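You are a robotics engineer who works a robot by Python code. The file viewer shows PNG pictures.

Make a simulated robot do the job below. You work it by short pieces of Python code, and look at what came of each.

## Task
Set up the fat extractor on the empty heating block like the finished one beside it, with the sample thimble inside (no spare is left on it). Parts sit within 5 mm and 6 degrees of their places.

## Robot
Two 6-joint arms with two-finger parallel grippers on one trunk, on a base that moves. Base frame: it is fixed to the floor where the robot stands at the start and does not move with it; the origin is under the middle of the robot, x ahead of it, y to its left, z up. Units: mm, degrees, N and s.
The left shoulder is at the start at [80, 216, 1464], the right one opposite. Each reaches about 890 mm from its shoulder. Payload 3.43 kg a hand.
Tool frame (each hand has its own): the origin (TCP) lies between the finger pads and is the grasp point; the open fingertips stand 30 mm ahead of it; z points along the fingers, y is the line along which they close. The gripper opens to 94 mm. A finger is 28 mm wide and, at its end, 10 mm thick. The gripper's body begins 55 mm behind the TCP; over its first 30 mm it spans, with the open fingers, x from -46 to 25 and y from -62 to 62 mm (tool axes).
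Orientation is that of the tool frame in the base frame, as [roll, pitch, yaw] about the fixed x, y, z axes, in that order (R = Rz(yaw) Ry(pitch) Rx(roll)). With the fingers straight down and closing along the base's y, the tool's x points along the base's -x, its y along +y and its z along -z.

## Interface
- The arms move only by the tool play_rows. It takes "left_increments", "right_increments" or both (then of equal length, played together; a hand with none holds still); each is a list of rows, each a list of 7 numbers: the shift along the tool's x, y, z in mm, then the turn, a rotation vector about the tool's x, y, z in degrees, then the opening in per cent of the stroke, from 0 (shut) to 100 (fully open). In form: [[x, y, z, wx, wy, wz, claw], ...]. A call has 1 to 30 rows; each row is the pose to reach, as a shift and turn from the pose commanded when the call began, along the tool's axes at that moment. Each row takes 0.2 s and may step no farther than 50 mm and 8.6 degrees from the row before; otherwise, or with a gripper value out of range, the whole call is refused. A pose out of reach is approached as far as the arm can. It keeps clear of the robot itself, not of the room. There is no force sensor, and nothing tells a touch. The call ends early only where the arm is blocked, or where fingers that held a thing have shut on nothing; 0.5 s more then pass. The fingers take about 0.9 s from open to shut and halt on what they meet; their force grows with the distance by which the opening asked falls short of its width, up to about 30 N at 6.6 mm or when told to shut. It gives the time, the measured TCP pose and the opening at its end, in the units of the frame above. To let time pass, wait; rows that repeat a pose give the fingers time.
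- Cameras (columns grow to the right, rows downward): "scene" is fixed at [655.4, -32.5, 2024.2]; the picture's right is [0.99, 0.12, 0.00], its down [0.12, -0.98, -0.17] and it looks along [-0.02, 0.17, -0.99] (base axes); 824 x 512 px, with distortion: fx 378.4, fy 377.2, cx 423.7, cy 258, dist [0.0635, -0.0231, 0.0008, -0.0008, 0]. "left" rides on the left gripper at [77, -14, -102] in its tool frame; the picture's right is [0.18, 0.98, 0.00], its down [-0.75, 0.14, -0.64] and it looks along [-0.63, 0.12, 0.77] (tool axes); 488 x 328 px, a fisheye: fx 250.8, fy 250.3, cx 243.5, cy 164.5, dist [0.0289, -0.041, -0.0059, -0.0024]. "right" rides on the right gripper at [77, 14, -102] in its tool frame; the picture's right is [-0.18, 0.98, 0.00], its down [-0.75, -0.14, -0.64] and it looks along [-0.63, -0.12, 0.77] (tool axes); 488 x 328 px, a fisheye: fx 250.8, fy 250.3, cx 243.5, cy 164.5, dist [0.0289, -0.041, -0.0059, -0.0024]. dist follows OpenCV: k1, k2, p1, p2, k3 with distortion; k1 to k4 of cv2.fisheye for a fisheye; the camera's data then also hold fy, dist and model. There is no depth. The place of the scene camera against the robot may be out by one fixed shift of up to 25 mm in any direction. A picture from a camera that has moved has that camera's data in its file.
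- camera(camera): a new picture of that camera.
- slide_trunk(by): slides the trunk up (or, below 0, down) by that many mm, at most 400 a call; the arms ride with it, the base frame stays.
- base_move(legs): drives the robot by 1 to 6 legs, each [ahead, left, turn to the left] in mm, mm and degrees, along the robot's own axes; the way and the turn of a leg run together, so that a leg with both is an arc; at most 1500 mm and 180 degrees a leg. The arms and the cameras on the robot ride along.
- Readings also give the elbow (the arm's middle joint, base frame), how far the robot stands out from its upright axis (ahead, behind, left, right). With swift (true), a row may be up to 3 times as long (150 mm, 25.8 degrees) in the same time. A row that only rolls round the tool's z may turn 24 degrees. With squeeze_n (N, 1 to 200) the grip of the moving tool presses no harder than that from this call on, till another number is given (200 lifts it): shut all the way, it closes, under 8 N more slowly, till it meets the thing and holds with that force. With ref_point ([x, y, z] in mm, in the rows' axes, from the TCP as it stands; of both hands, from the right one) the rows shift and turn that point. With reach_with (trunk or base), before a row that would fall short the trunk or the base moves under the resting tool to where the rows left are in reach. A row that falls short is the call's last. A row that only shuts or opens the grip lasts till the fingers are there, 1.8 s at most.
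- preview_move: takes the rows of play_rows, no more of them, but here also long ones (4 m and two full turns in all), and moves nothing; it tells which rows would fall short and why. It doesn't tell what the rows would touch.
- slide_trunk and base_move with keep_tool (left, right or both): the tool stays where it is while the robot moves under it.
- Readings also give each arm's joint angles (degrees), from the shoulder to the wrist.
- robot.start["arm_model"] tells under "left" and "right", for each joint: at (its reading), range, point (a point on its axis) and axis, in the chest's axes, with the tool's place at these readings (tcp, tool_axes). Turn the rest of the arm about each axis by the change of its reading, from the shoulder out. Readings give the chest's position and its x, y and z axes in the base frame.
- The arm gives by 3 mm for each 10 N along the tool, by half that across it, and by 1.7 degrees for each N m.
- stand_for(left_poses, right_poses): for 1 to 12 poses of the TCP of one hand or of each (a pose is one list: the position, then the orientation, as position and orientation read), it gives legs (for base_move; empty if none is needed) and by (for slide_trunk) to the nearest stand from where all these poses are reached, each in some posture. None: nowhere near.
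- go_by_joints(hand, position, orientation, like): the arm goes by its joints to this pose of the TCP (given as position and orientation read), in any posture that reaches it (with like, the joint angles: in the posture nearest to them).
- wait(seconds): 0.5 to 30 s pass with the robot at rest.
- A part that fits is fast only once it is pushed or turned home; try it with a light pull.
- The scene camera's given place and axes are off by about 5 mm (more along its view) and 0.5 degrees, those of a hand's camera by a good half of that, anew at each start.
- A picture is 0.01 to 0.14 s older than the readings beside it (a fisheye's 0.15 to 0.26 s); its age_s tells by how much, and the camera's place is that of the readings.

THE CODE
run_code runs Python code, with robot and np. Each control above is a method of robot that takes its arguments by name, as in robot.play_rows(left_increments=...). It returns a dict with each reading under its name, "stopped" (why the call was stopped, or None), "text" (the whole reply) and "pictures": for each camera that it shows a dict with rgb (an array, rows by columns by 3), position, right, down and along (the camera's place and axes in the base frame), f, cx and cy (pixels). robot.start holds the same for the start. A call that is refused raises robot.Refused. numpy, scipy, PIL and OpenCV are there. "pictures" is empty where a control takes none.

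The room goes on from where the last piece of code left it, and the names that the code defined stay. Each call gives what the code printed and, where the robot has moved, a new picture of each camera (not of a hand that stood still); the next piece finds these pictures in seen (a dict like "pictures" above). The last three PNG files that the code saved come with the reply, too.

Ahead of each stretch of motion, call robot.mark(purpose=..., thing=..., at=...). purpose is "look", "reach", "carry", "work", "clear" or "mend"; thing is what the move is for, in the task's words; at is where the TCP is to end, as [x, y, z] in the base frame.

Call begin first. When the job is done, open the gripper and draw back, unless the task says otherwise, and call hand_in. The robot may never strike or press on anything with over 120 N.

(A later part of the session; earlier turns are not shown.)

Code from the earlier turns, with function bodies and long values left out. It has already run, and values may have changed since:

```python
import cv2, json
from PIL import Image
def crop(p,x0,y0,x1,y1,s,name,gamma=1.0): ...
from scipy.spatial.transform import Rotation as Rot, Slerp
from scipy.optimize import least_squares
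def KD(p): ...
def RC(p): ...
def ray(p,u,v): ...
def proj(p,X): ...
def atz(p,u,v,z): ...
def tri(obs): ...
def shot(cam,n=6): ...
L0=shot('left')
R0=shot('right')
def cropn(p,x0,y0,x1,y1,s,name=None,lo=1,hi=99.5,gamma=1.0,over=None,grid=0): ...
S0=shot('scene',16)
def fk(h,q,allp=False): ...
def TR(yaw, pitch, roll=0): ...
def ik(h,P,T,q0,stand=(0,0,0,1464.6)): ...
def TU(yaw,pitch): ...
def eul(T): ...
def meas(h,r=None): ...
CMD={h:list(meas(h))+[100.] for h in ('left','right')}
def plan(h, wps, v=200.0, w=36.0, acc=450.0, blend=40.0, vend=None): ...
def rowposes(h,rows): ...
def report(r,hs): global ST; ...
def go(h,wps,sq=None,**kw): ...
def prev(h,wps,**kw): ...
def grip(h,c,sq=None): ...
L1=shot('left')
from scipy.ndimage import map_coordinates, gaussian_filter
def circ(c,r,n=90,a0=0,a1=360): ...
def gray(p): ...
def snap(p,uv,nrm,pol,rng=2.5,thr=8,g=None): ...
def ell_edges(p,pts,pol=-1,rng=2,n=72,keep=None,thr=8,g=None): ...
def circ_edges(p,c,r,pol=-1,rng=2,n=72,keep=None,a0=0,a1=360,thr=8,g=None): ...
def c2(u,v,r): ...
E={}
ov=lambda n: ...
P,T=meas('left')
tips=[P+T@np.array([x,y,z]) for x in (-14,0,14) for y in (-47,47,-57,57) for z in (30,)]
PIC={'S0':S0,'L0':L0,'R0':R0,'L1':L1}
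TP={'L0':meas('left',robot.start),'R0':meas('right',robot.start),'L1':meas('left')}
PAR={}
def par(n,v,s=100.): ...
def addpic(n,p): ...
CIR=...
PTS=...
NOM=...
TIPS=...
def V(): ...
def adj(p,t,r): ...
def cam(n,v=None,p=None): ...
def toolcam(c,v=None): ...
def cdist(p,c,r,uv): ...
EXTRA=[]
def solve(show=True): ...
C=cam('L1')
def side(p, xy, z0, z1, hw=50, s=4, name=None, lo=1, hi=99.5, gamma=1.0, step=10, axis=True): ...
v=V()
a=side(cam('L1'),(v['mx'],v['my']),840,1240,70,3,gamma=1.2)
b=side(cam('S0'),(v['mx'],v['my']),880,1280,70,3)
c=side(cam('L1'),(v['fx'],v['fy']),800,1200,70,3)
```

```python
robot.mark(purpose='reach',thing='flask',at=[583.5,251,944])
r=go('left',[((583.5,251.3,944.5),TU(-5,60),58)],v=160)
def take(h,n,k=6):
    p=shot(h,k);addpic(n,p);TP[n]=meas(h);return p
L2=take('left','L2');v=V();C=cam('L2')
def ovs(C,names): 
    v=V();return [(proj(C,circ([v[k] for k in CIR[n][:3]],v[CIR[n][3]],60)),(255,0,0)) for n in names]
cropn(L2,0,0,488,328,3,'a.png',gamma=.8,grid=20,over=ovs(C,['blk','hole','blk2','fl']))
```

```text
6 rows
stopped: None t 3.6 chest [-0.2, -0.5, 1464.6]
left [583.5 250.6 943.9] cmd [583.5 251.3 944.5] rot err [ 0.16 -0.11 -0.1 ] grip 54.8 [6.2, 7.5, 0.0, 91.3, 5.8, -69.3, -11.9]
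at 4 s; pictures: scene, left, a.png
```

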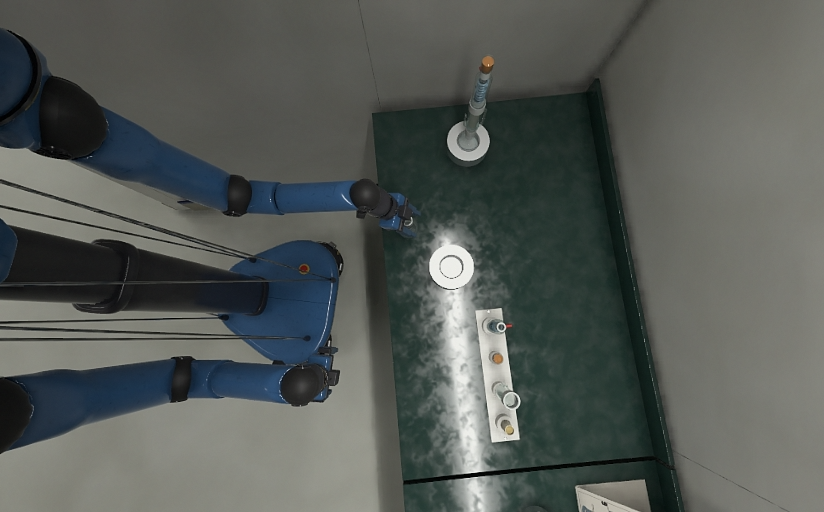

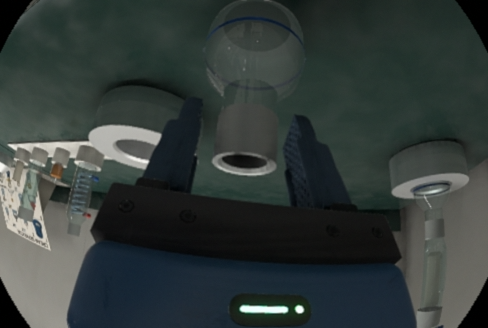

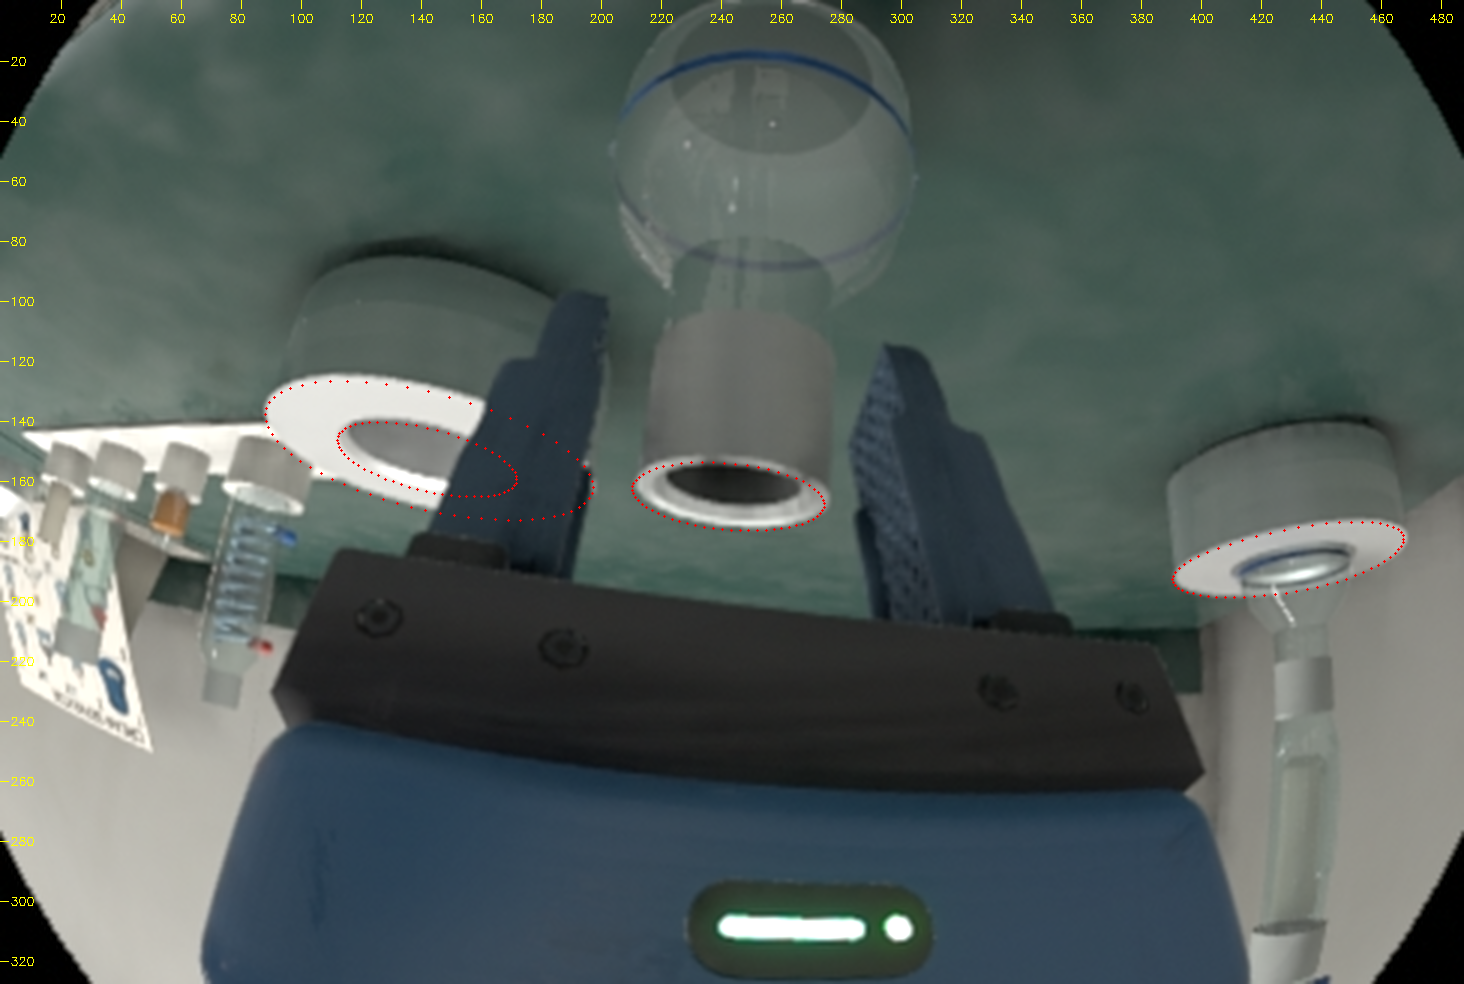

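```python
def cv_(n):
    v=V();return [v[k] for k in CIR[n][:3]],v[CIR[n][3]]
C=cam('L2')
E['L2','fl']=circ_edges(C,*cv_('fl'),rng=3)
E['L2','blk']=circ_edges(C,*cv_('blk'),rng=3,keep=lambda u,v:(u<159 and v<139) or (118<u<144 and v>155))
E['L2','blk2']=circ_edges(C,*cv_('blk2'),keep=lambda u,v:not(410<u<452 and v>185))
def ridge(p,c,r,g,rng=3,n=60,keep=None,thr=4):
    uv=proj(p,circ(c,r,n));u2=proj(p,circ(c,r,n,.1,360.1));tg=u2-uv;nr=np.c_[tg[:,1],-tg[:,0]];nr/=np.linalg.norm(nr,axis=1)[:,None]
    out=[];t=np.arange(-rng,rng+.01,.1)
    for q,n_ in zip(uv,nr):
        if keep and not keep(*q): continue
        pr=map_coordinates(g,[q[1]+t*n_[1],q[0]+t*n_[0]],order=3,mode='nearest',prefilter=False);i=np.argmax(pr)
        if 0<i<len(t)-1 and pr[i]-max(pr[0],pr[-1])>thr: out.append(q+t[i]*n_)
    return np.array(out)
blue=lambda p:p['rgb'][...,2]-p['rgb'][...,1]
par('gz',873);par('gr',32);CIR['ring']=('fx','fy','gz','gr')
for n in ('L1','L2'): E[n,'ring']=ridge(cam(n),*cv_('ring'),blue(PIC[n]),rng=4)
PTS+=[('L2',('k1x','k1y','kz'),(6.8,144),.8),('L2',('cx','cy','cz'),(72.8,234),.6)]
solve()
v=V();C=cam('L2')
cropn(L2,0,0,488,328,3,'a.png',gamma=.8,grid=20,over=ov('L2'))
a=side(C,(v['mx'],v['my']),840,1140,60,4,gamma=1.2);b=side(C,(v['cx'],v['cy']),800,1100,110,4)
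Image.fromarray(np.hstack([a,b])).save('b.png')
print('flask in tool', TP['L2'][1].T@(np.array([v['fx'],v['fy'],944])-TP['L2'][0]))
```

```text
S0 blk 53 0.0 0.16 | S0 hole 39 0.0 0.2 | S0 blk2 56 -0.04 0.1 | S0 fl 72 0.04 0.1 | S0 ext 67 -0.0 0.11 | S0 con 72 -0.0 0.07 | R0 blk 72 0.02 0.13 | L1 blk 48 -0.0 0.12 | L1 blk2 58 0.04 0.11 | L1 fl 72 0.1 0.16 | L2 fl 70 -0.06 0.35 | L2 blk 26 -0.04 0.12 | L2 blk2 56 -0.02 0.1 | L1 ring 24 -0.06 0.05 | L2 ring 26 0.04 0.08 | S0 k1x [-0.13  0.12] | L0 k1x [0.3  0.33] | L1 k1x [0.09 0.09] | L0 ex [-0.32 -0.07] | S0 tx [ 0. -0.] | L0 tx [-0.02 -0.01] | L2 k1x [-0.16 -0.35] | L2 cx [0.13 0.04] | L tips [ 0.1  -0.14 -0.25 -0.11 -0.03  0.23] | R tips [ 0.01  0.44 -0.07 -0.23  0.31 -0.27] | 
St0=7.85, Sr0=-0.43, St1=-5.66, Sr1=0.10, St2=17.34, Sr2=0.75, Sb=0.15, Lt0=-1.78, Lr0=0.00, Lt1=-0.08, Lr1=0.16, Lt2=-0.91, Lr2=0.05, Lb=0.18, Rt0=3.14, Rr0=-0.09, Rt1=-0.02, Rr1=-0.03, Rt2=2.51, Rr2=0.13, Rb=0.20, bx=725.3±1.8, by=139.7±0.9, bz=895.5±1.1, br=66.0±0.4, hr=36.3±0.4, mx=738.5±2.0, my=540.9±2.0, fx=582.2±1.2, fy=251.2±0.6, fz=949.7±1.0, fr=16.1±0.1, fri=12.0±100.0, ex=899.9±3.4, ey=-197.5±2.4, ez=1012.9±2.8, er=20.9±0.3, cx=862.5±2.7, cy=-20.8±1.7, cz=1008.6±1.5, cr=11.9±0.3, k1x=889.4±3.9, k1y=-343.6±3.5, kz=849.3±2.2, tx=918.9±4.0, ty=-285.7±3.2, tz=927.1±3.9, fw=12.9±0.3, ft=29.7±0.6, gz=876.8±1.2, gr=32.1±0.2
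cam [464.99 246.02 993.19] dist 402.2 right [ 0.73 -0.68]
cam [464.99 246.02 993.19] dist 478.8 right [-0.56 -0.83]
flask in tool [ 1.16  0.52 -0.78]
at 4 s; pictures: a.png, b.png
```

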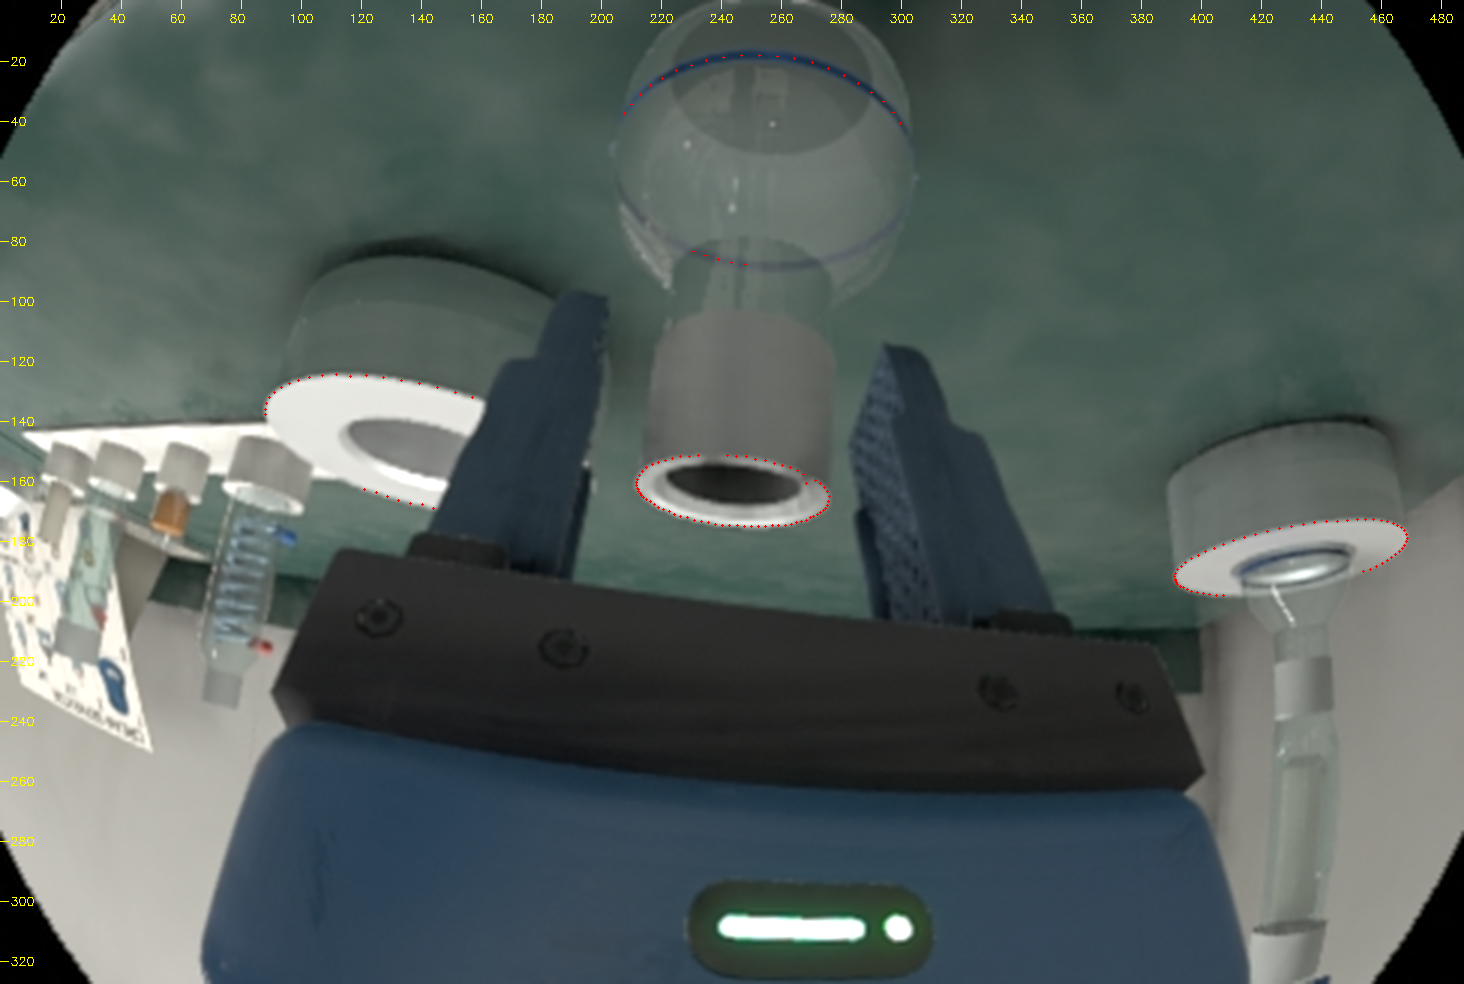

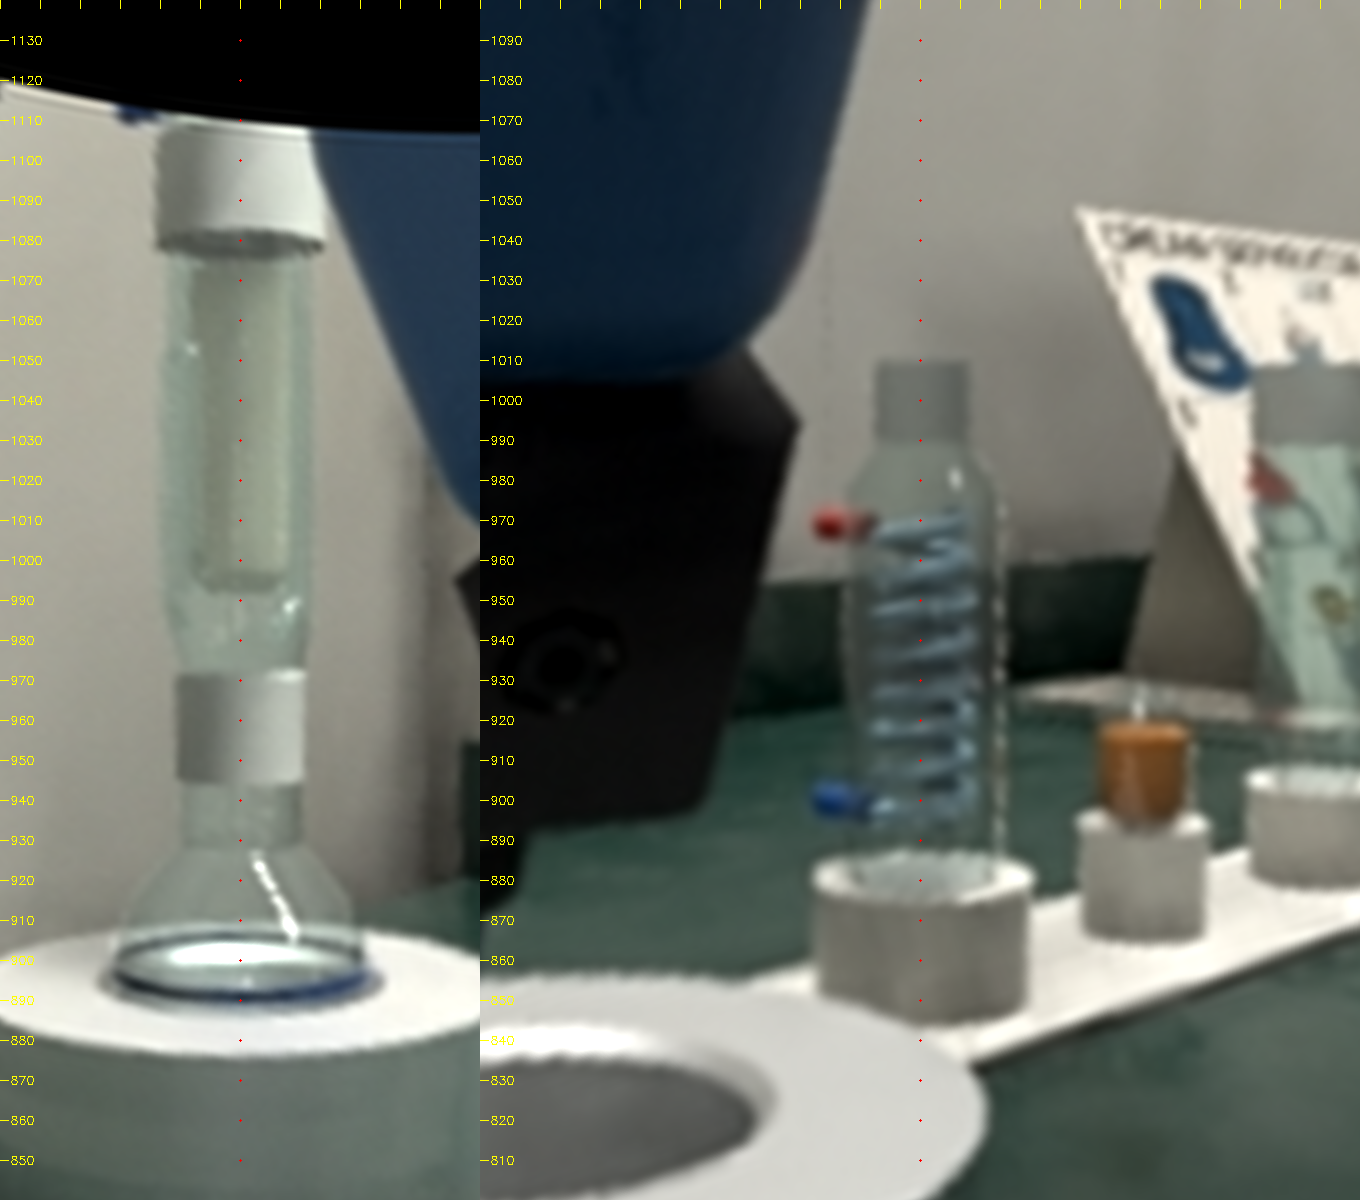

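```python
r=grip('left',0,20)
L2g=shot('left',3)
v=V()
if 27<r['left_grip_width']<35:
    off=TP['L2'][0][:2]-[v['fx'],v['fy']]
    tgt=np.array([v['bx']+off[0],v['by']+0.7])
    robot.mark(purpose='carry',thing='flask',at=[float(tgt[0]),float(tgt[1]),966])
    r=go('left',[((585,250,1022),None,None),((tgt[0],tgt[1],1022),None,None),((tgt[0],tgt[1],1001),None,None)],v=170,blend=[40,30])
    L3=take('left','L3');C=cam('L3')
    P,T=meas('left');P2,T2=TP['L2']
    mv=lambda X:(X-P2)@T2@T.T+P
    cropn(L3,100,0,400,200,5,'a.png',gamma=.8,grid=20,over=ovs(C,['blk','hole'])+[(proj(C,mv(circ(*cv_(n)))),(0,255,0)) for n in ('fl','ring')])
```

```text
stopped: None t 4.9 chest [-0.2, -0.5, 1464.6]
left [583.4 250.5 943.8] cmd [583.5 251.3 944.5] rot err [ 0.17 -0.02  0.  ] grip 34.7 [6.2, 7.5, 0.0, 91.3, 5.7, -69.3, -11.8]
10 rows
stopped: stopped in row 5 (left hand): the held thing left the tool; the commanded pose is now the measured one t 6.5 chest [-0.2, 0.3, 1463.6]
left [ 618.5  220.6 1020.6] cmd [ 726.59  140.4  1001.  ] rot err [ 0.02  0.2  -0.  ] grip 23.3 [1.9, 14.4, 0.0, 95.9, 3.4, -80.8, -6.4]
time: 6.5
left_position: [618.5, 220.6, 1020.6]
left_orientation: [180.0, 29.8, 175.0]
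left_grip_width: 23.3
left_joint angles: [1.9, 14.4, 0.0, 95.9, 3.4, -80.8, -6.4]
left_elbow: [207.6, 221.4, 1121.5]
right_position: [424.3, -178.0, 999.0]
right_orientation: [-180.0, 0.1, -179.9]
right_grip_width: 94.0
right_joint angles: [-6.0, 0.9, 0.0, 114.3, 0.0, -115.1, 6.0]
right_elbow: [122.3, -211.6, 1102.1]
left joints allow a turn about the tool's z of: [160.0, -170.0]
trunk travel left (down, up): [-795.0, 45.0]
robot x, y, heading: [3.7, 3.7, 0.1]
stands out: [646.0, 332.0, 305.0, 304.0]
chest position: [-0.2, 0.3, 1463.6]
chest axes: [[1.0, 0.0001, 0.0004], [-0.0001, 1.0, -0.0003], [-0.0004, 0.0003, 1.0]]
stopped in row 5 (left hand): the held thing left the tool; the commanded pose is now the measured one
at 7 s; pictures: scene, left, a.png
```

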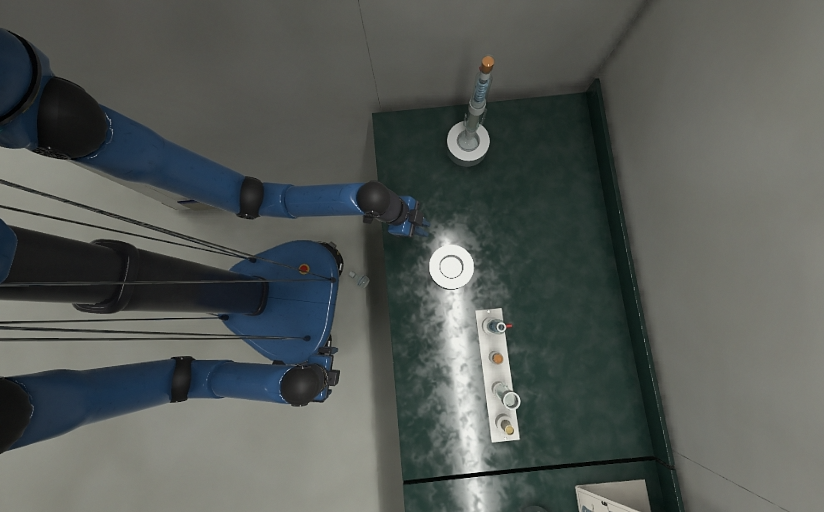

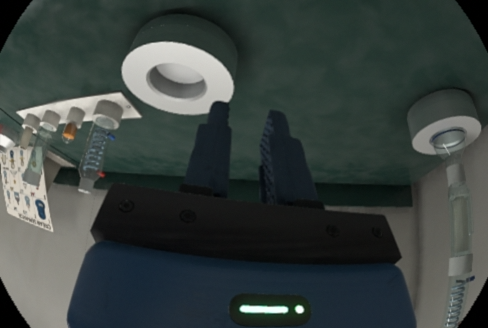

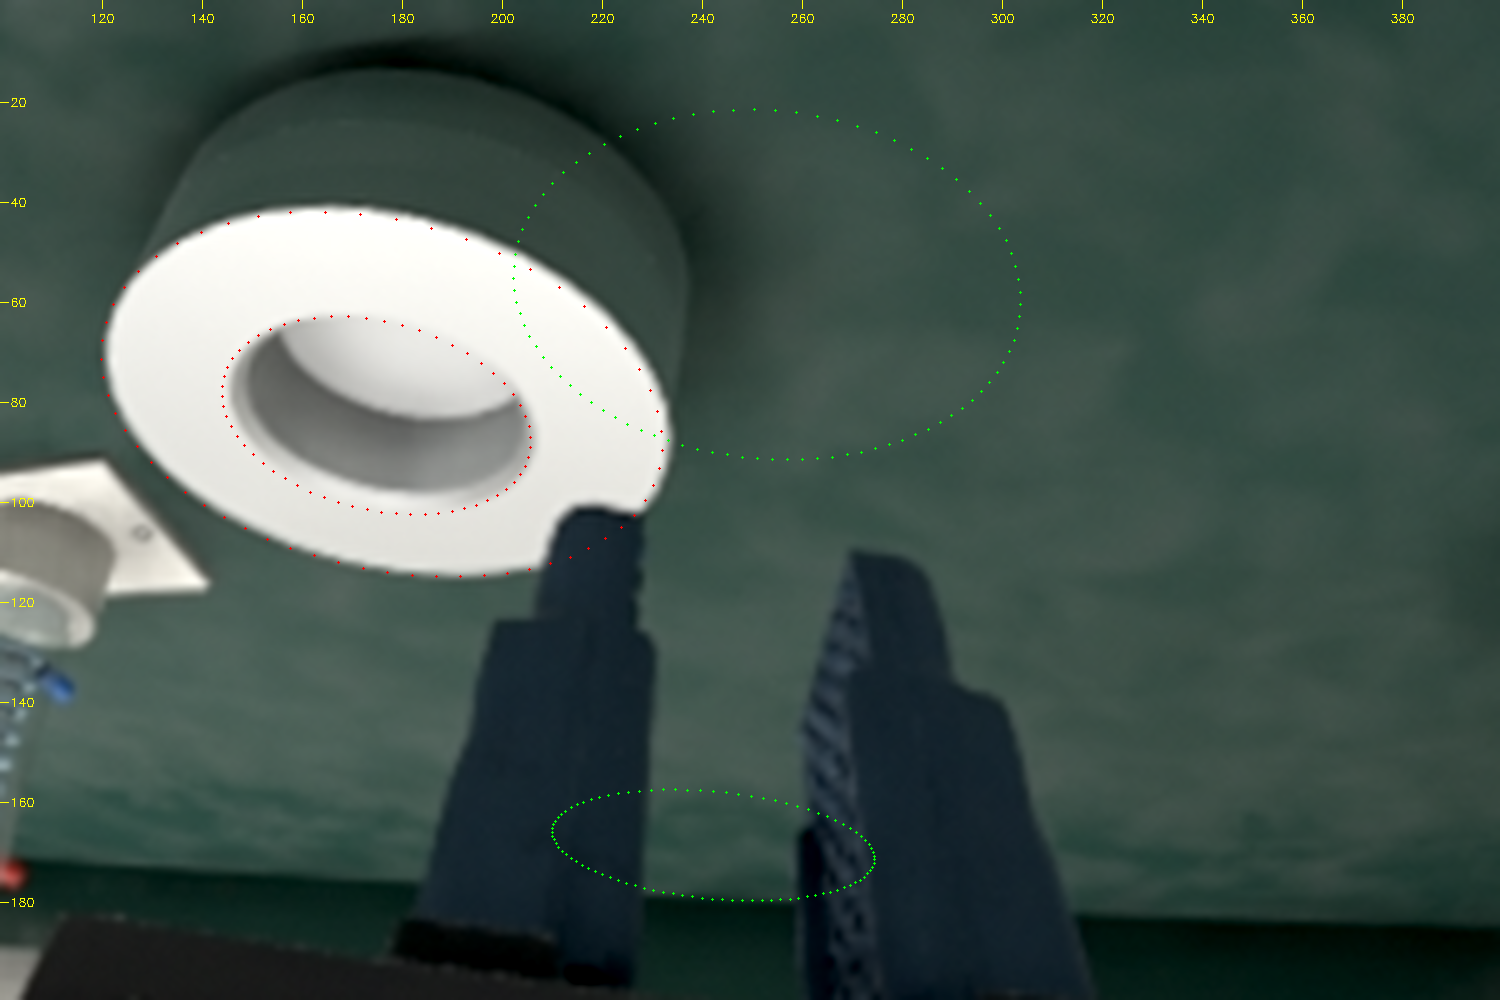

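```python
CMD['left']=list(meas('left'))+[0.]
cropn(L2g,160,0,340,220,5,'a.png',gamma=.7,grid=20)
S2=shot('scene',8)
cropn(S2,320,240,400,320,12,'b.png',grid=10)
R1=shot('right',6)
cropn(R1,0,0,488,328,3,'c.png',gamma=.8,grid=20)
print(atz(cam('S0'),362,282,30))
```

```text
[319.82 131.84  30.  ]
at 7 s; pictures: a.png, b.png, c.png
```

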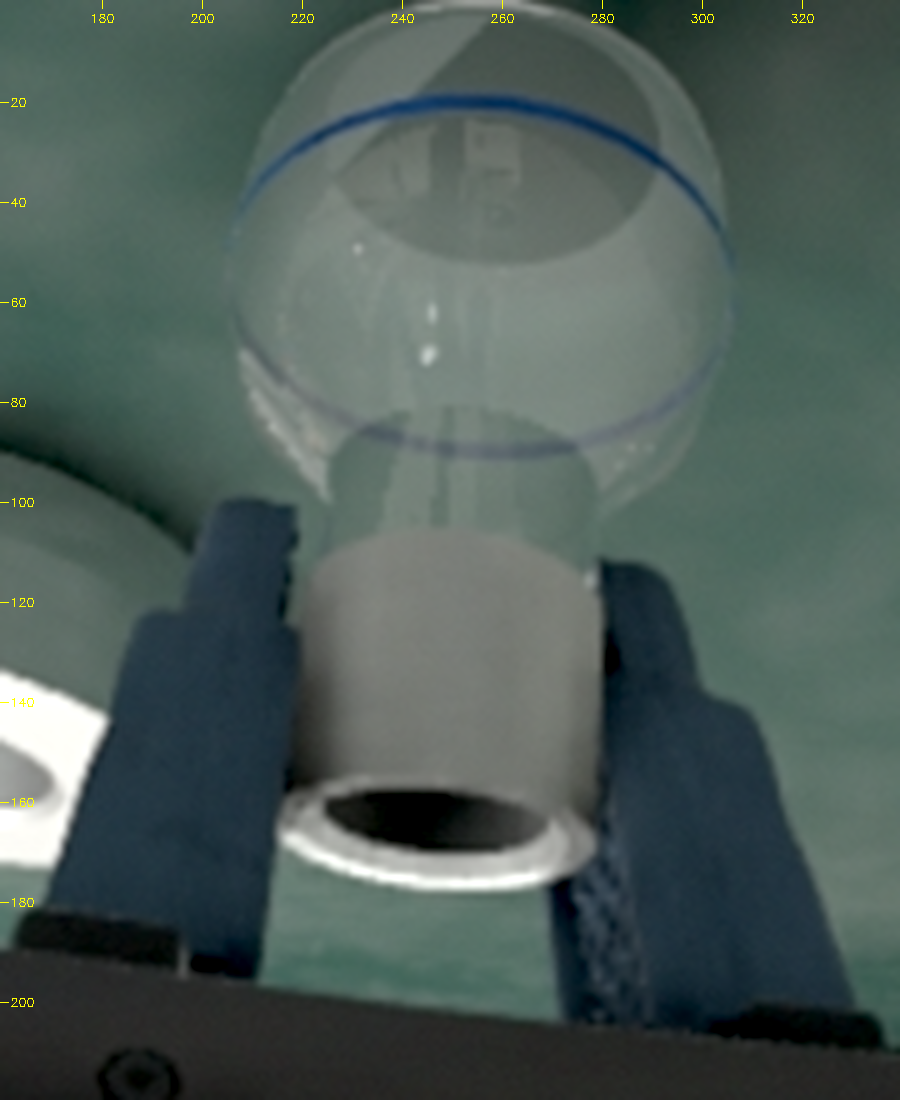

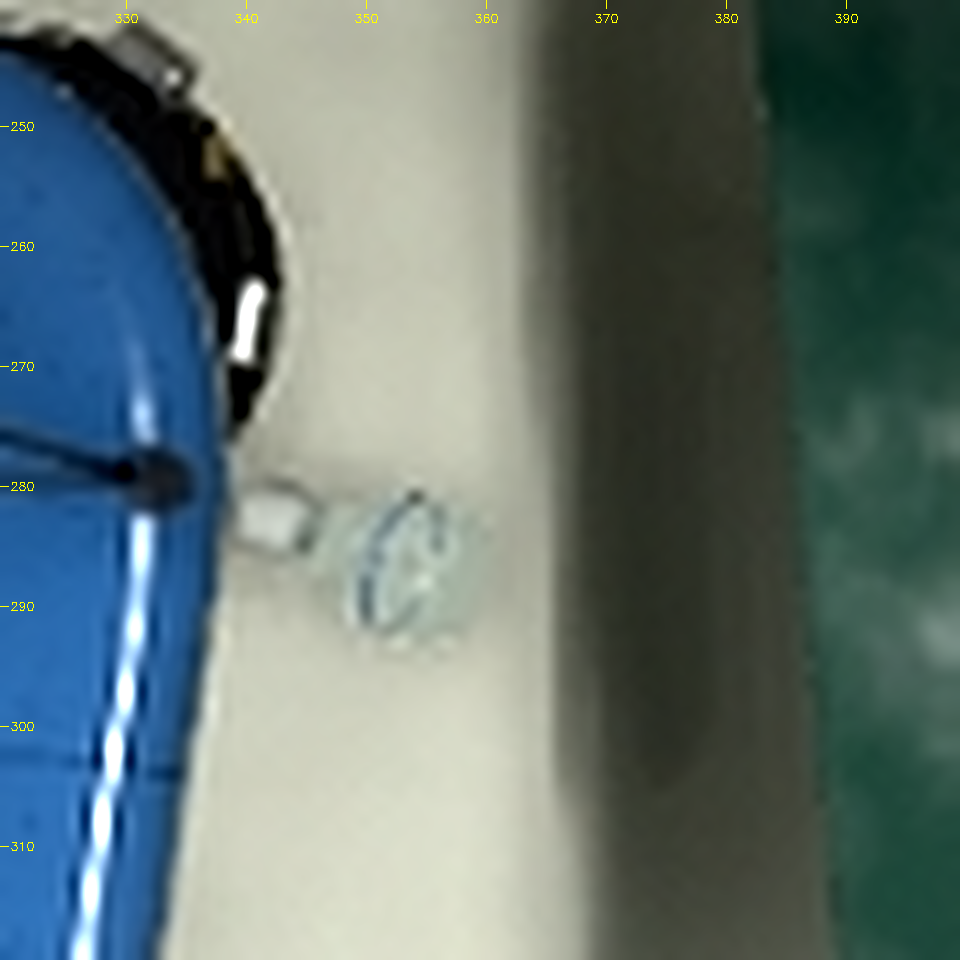

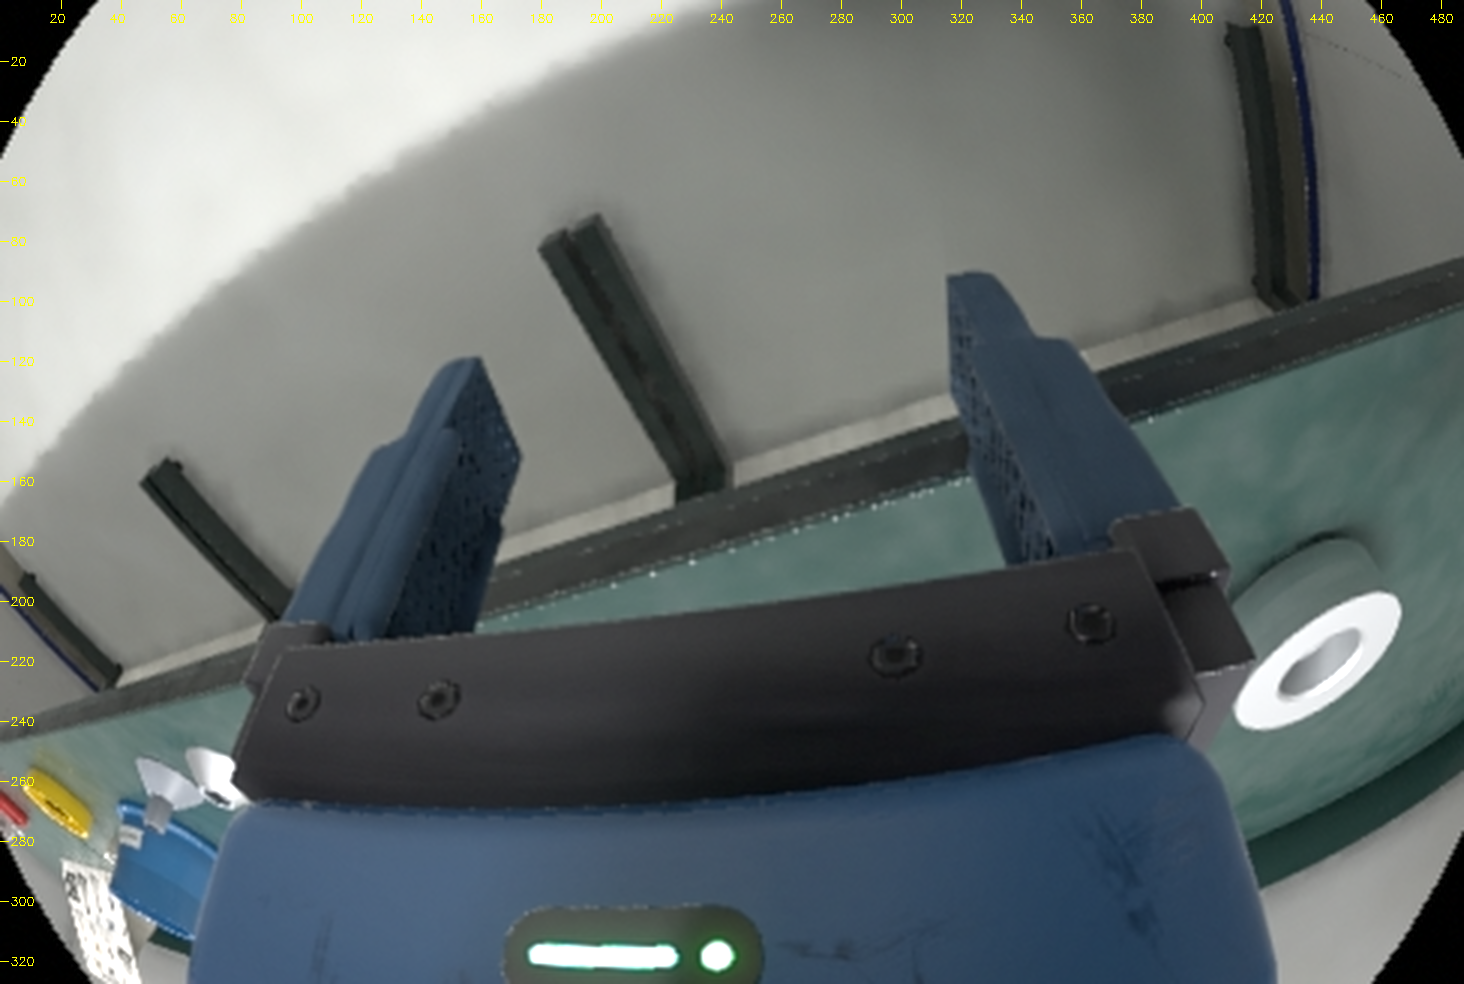

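```python
L4=shot('left',8);S3=shot('scene',4)
a=cropn(L1,80,80,190,200,6,gamma=.6,hi=70,grid=10);b=cropn(L2,125,80,235,200,6,gamma=.6,hi=60,grid=10)
c=cropn(L1,295,100,405,220,6,gamma=.6,hi=70,grid=10);d=cropn(L2,265,100,375,220,6,gamma=.6,hi=70,grid=10)
Image.fromarray(np.vstack([np.hstack([a,c]),np.hstack([b,d])])).save('a.png')
cropn(L4,175,85,325,215,9,'b.png',gamma=.7,hi=75,grid=10)
a=cropn(R0,85,105,195,225,6,gamma=.7,hi=60,grid=10);b=cropn(S3,320,240,430,360,6,grid=10)
Image.fromarray(np.hstack([a,b])).save('c.png')
```

```text
at 7 s; pictures: a.png, b.png, c.png
```

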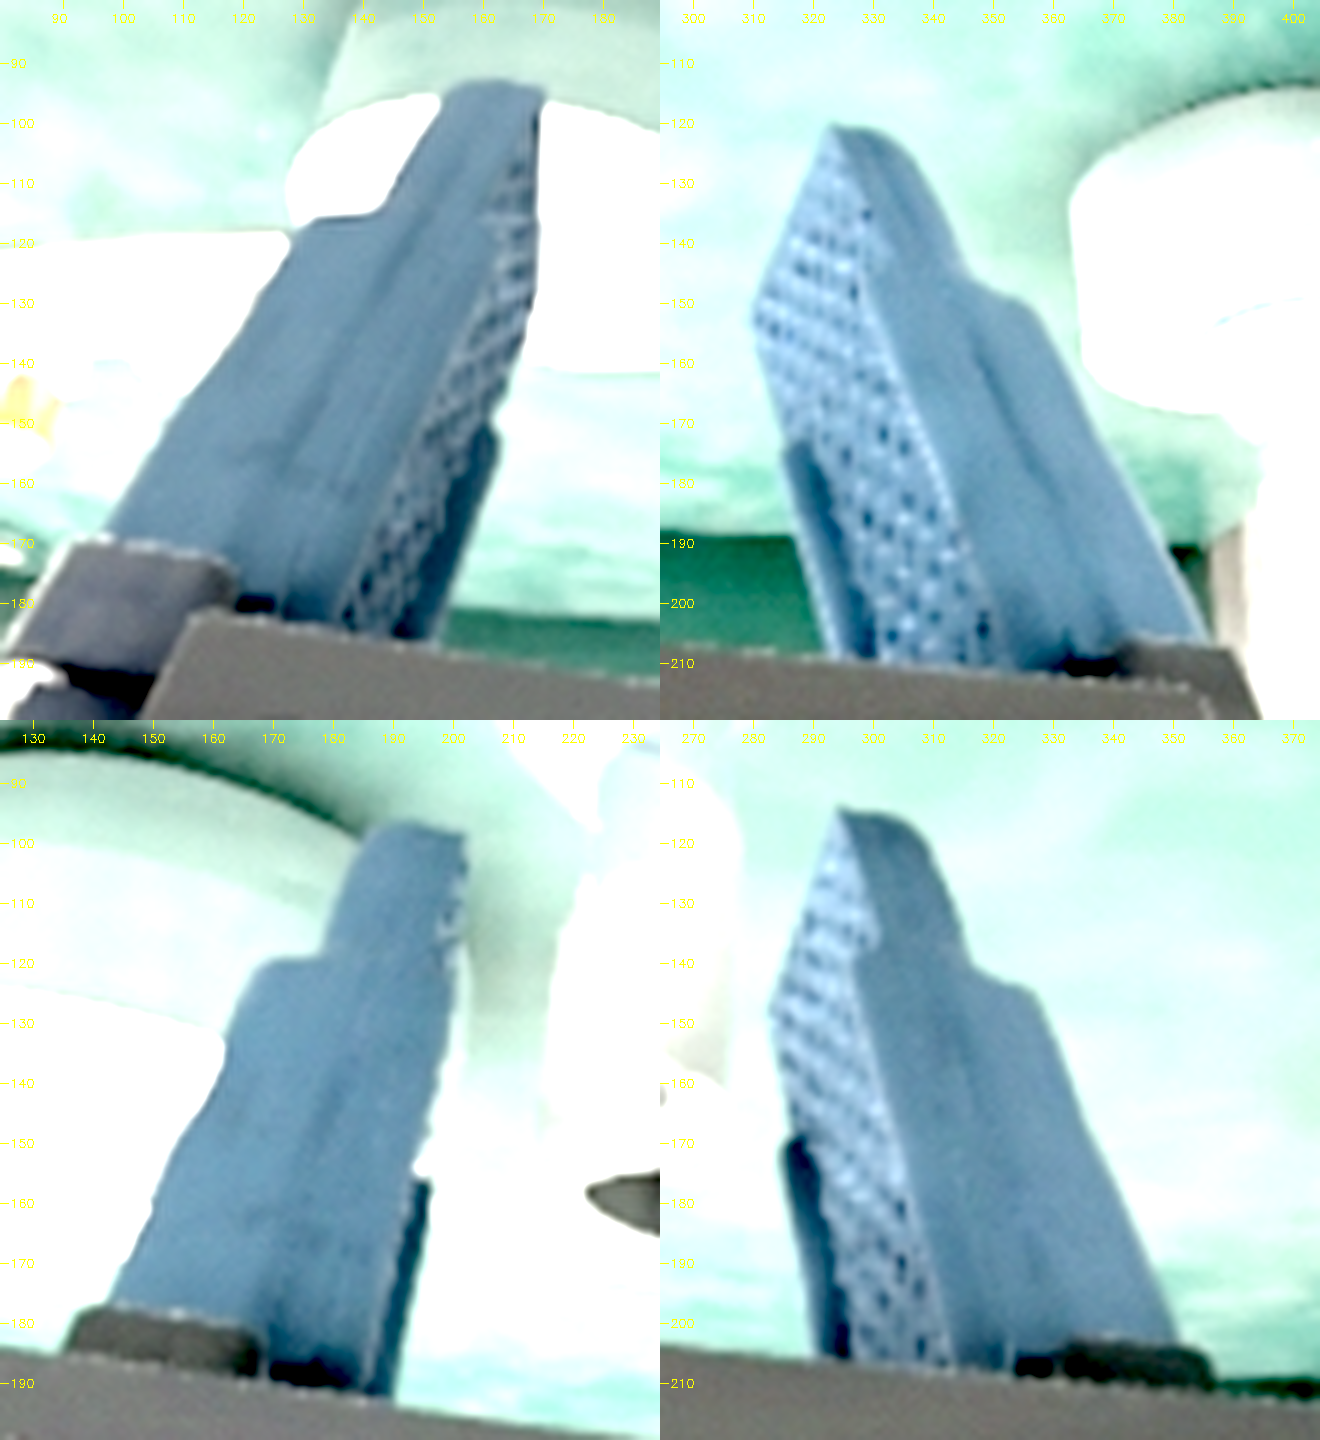

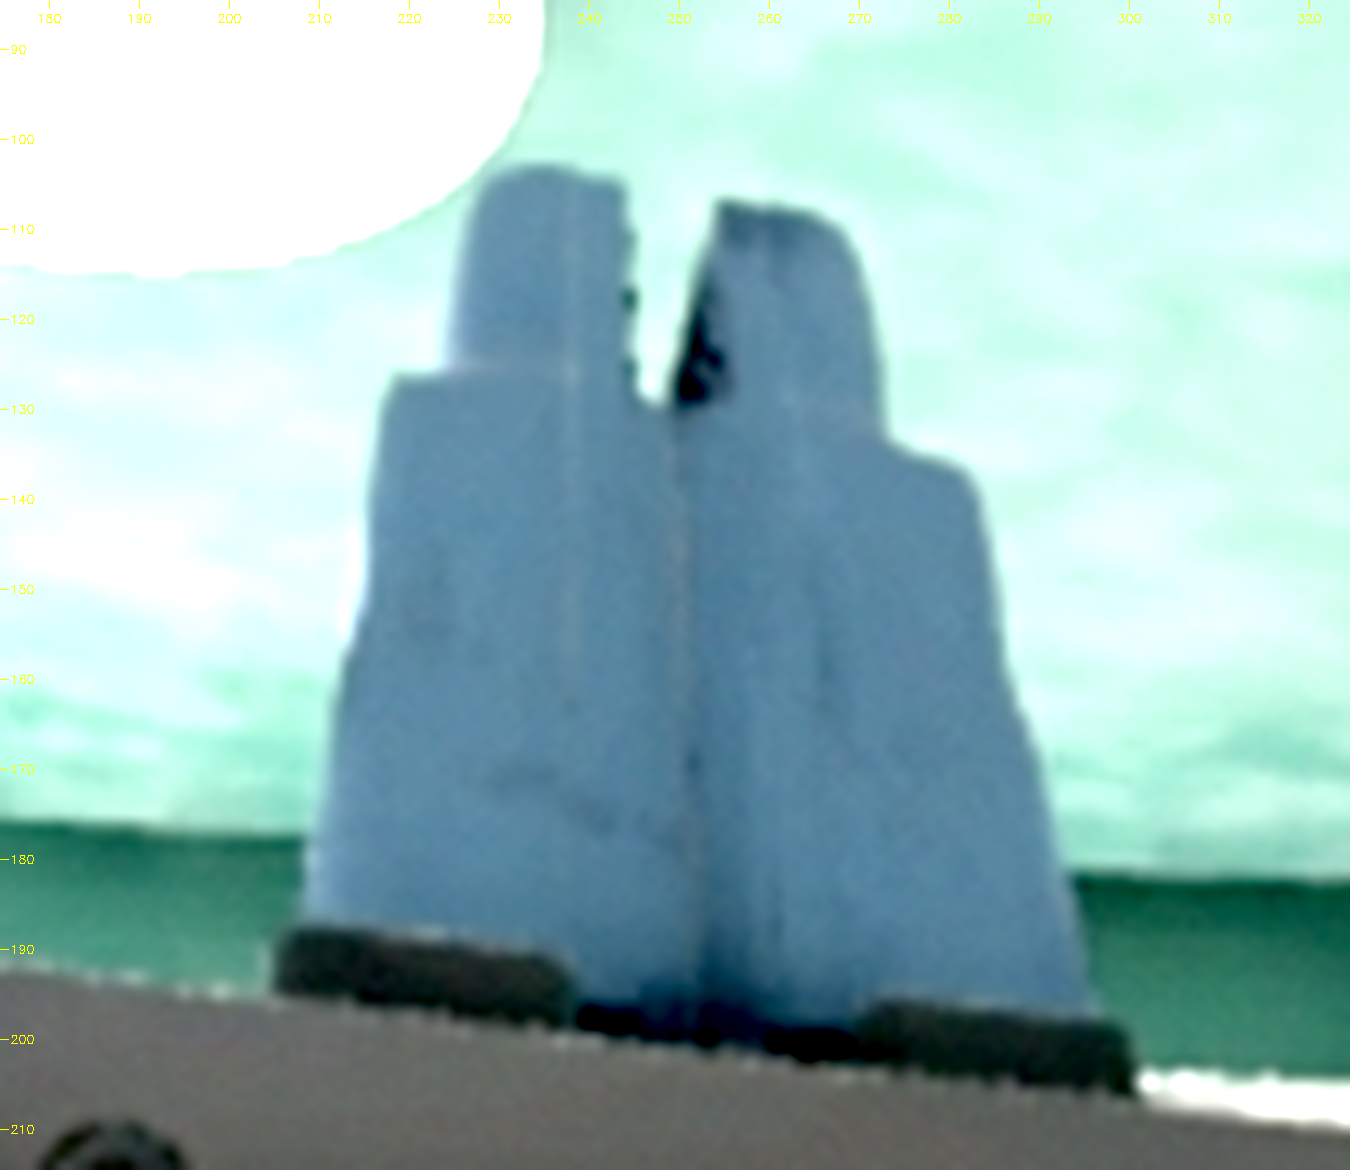

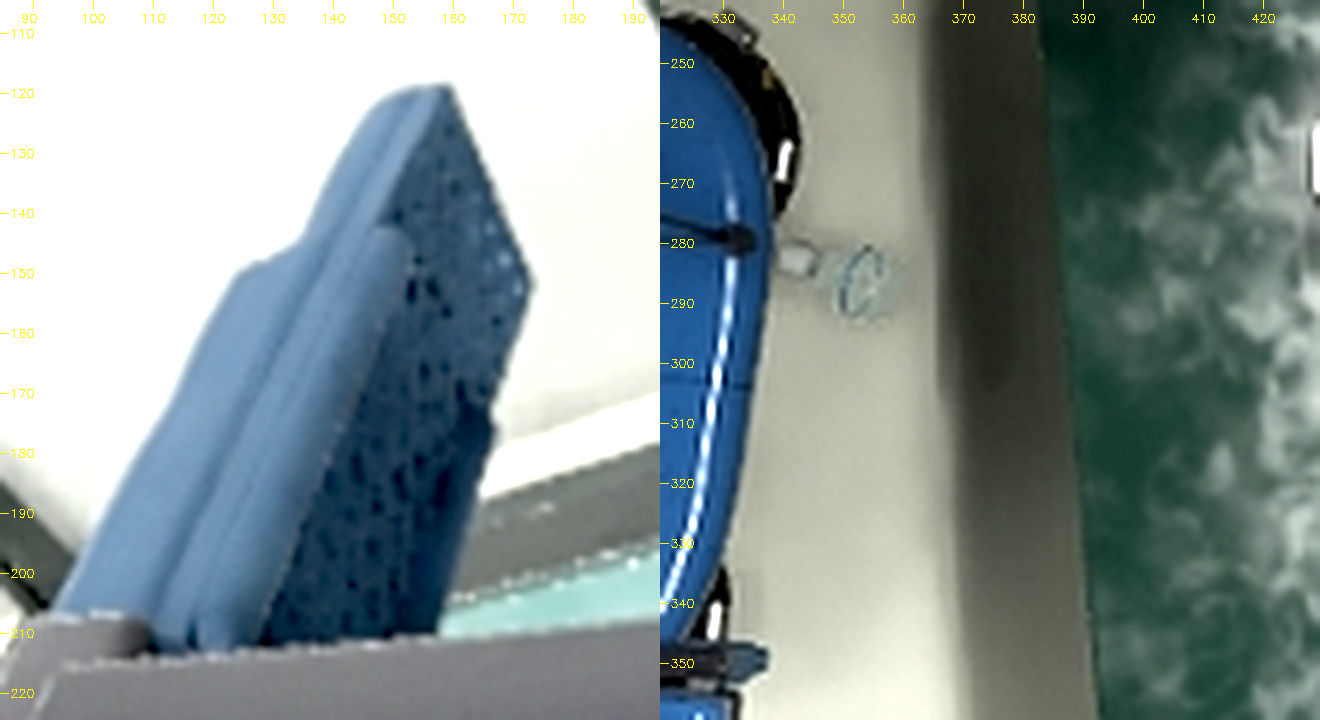

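```python
r=robot.wait(seconds=0.5);report(r,['left'])
TC=toolcam('L')
def ftri(obs,sgn):
    return tri([({**TC,'position':TC['position']-np.array([0,sgn*w/2,0])},u,v) for w,u,v in obs])
print('y+ finger tip near',ftri([(94,323.3,120),(54.8,294,114)],1))
print('y+ finger tip far',ftri([(94,309.6,152),(54.8,282.5,148)],1))
print('y+ near rib end',ftri([(94,327,145.5),(54.8,296.8,139.5)],1))
print('y+ far rib end',ftri([(94,314.7,175),(54.8,284,171)],1))
print('y+ far rib root',ftri([(94,319,173),(54.8,288.5,168.5)],1))
print('y- far rib end',ftri([(94,163,152),(54.8,196.3,157.5)],-1))
print('y- near rib end',ftri([(94,162,118),(25,230.5,128)],-1))
print('y- step',ftri([(94,131,116),(54.8,168.5,119.5)],-1))
# flask pose after closing
Cg=cam('L2',p={**L2,'rgb':L2g['rgb']});v=V()
e1=ell_edges(Cg,np.array([(277,828),(330,785),(420,773),(540,797),(598,848),(550,882),(450,891),(330,870)])/5+[159.5,-.5])
e2=ridge(Cg,*cv_('ring'),blue(Cg),rng=5,thr=2)
def pose_res(x):
    R=Rot.from_rotvec(np.radians([x[3],x[4],0])).as_matrix();o=np.array([v['fx'],v['fy'],v['fz']])
    q=dict(Cg);q['position']=o+R.T@(Cg['position']-o-x[:3]);q['right'],q['down'],q['along']=(R.T@RC(Cg)).T
    return np.r_[cdist(q,*cv_('fl'),e1)-.15,cdist(q,*cv_('ring'),e2)-.2]
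rr=least_squares(pose_res,np.zeros(5),loss='soft_l1',f_scale=.3);print('top shift, tilt',rr.x,rr.fun.std())
S3=shot('scene',8);CS=cam('S0')
print(atz(CS,353.4,286.4,32),atz(CS,342.3,282.6,20),atz(CS,342.3,282.6,32))
cropn(S3,325,265,375,305,20,'a.png',grid=10);cropn(S3,0,150,400,512,3,'b.png',gamma=.7)
```

```text
stopped: None t 7.9 chest [-0.2, 0.4, 1464.2]
left [ 617.5  221.2 1020.6] cmd [ 618.5  220.6 1020.6] rot err [-0.  -0.   0.2] grip 0.0 [1.9, 14.5, 0.0, 95.8, 3.4, -80.7, -6.4]
y+ finger tip near (array([12.89,  0.2 , 29.76]), [0.0, 0.0])
y+ finger tip far (array([-14.07,   0.79,  31.41]), [0.2, 0.2])
y+ near rib end (array([ 4.02,  2.09, 15.33]), [0.2, 0.2])
y+ far rib end (array([-12.48,  -2.07,   5.79]), [0.1, 0.1])
y+ far rib root (array([-10.53,   0.12,   6.08]), [0.0, 0.0])
y- far rib end (array([-13.6 ,   1.66,   8.25]), [0.2, 0.2])
y- near rib end (array([12.29,  2.66,  3.03]), [0.1, 0.1])
y- step (array([ 12.91, -13.12,   1.04]), [0.3, 0.3])
top shift, tilt [ 0.52  1.48  1.14 -0.25  0.09] 0.24756545526768348
[278.92 104.06  32.  ] [216.15 118.47  20.  ] [218.85 117.62  32.  ]
at 8 s; pictures: scene, left, a.png, b.png
```

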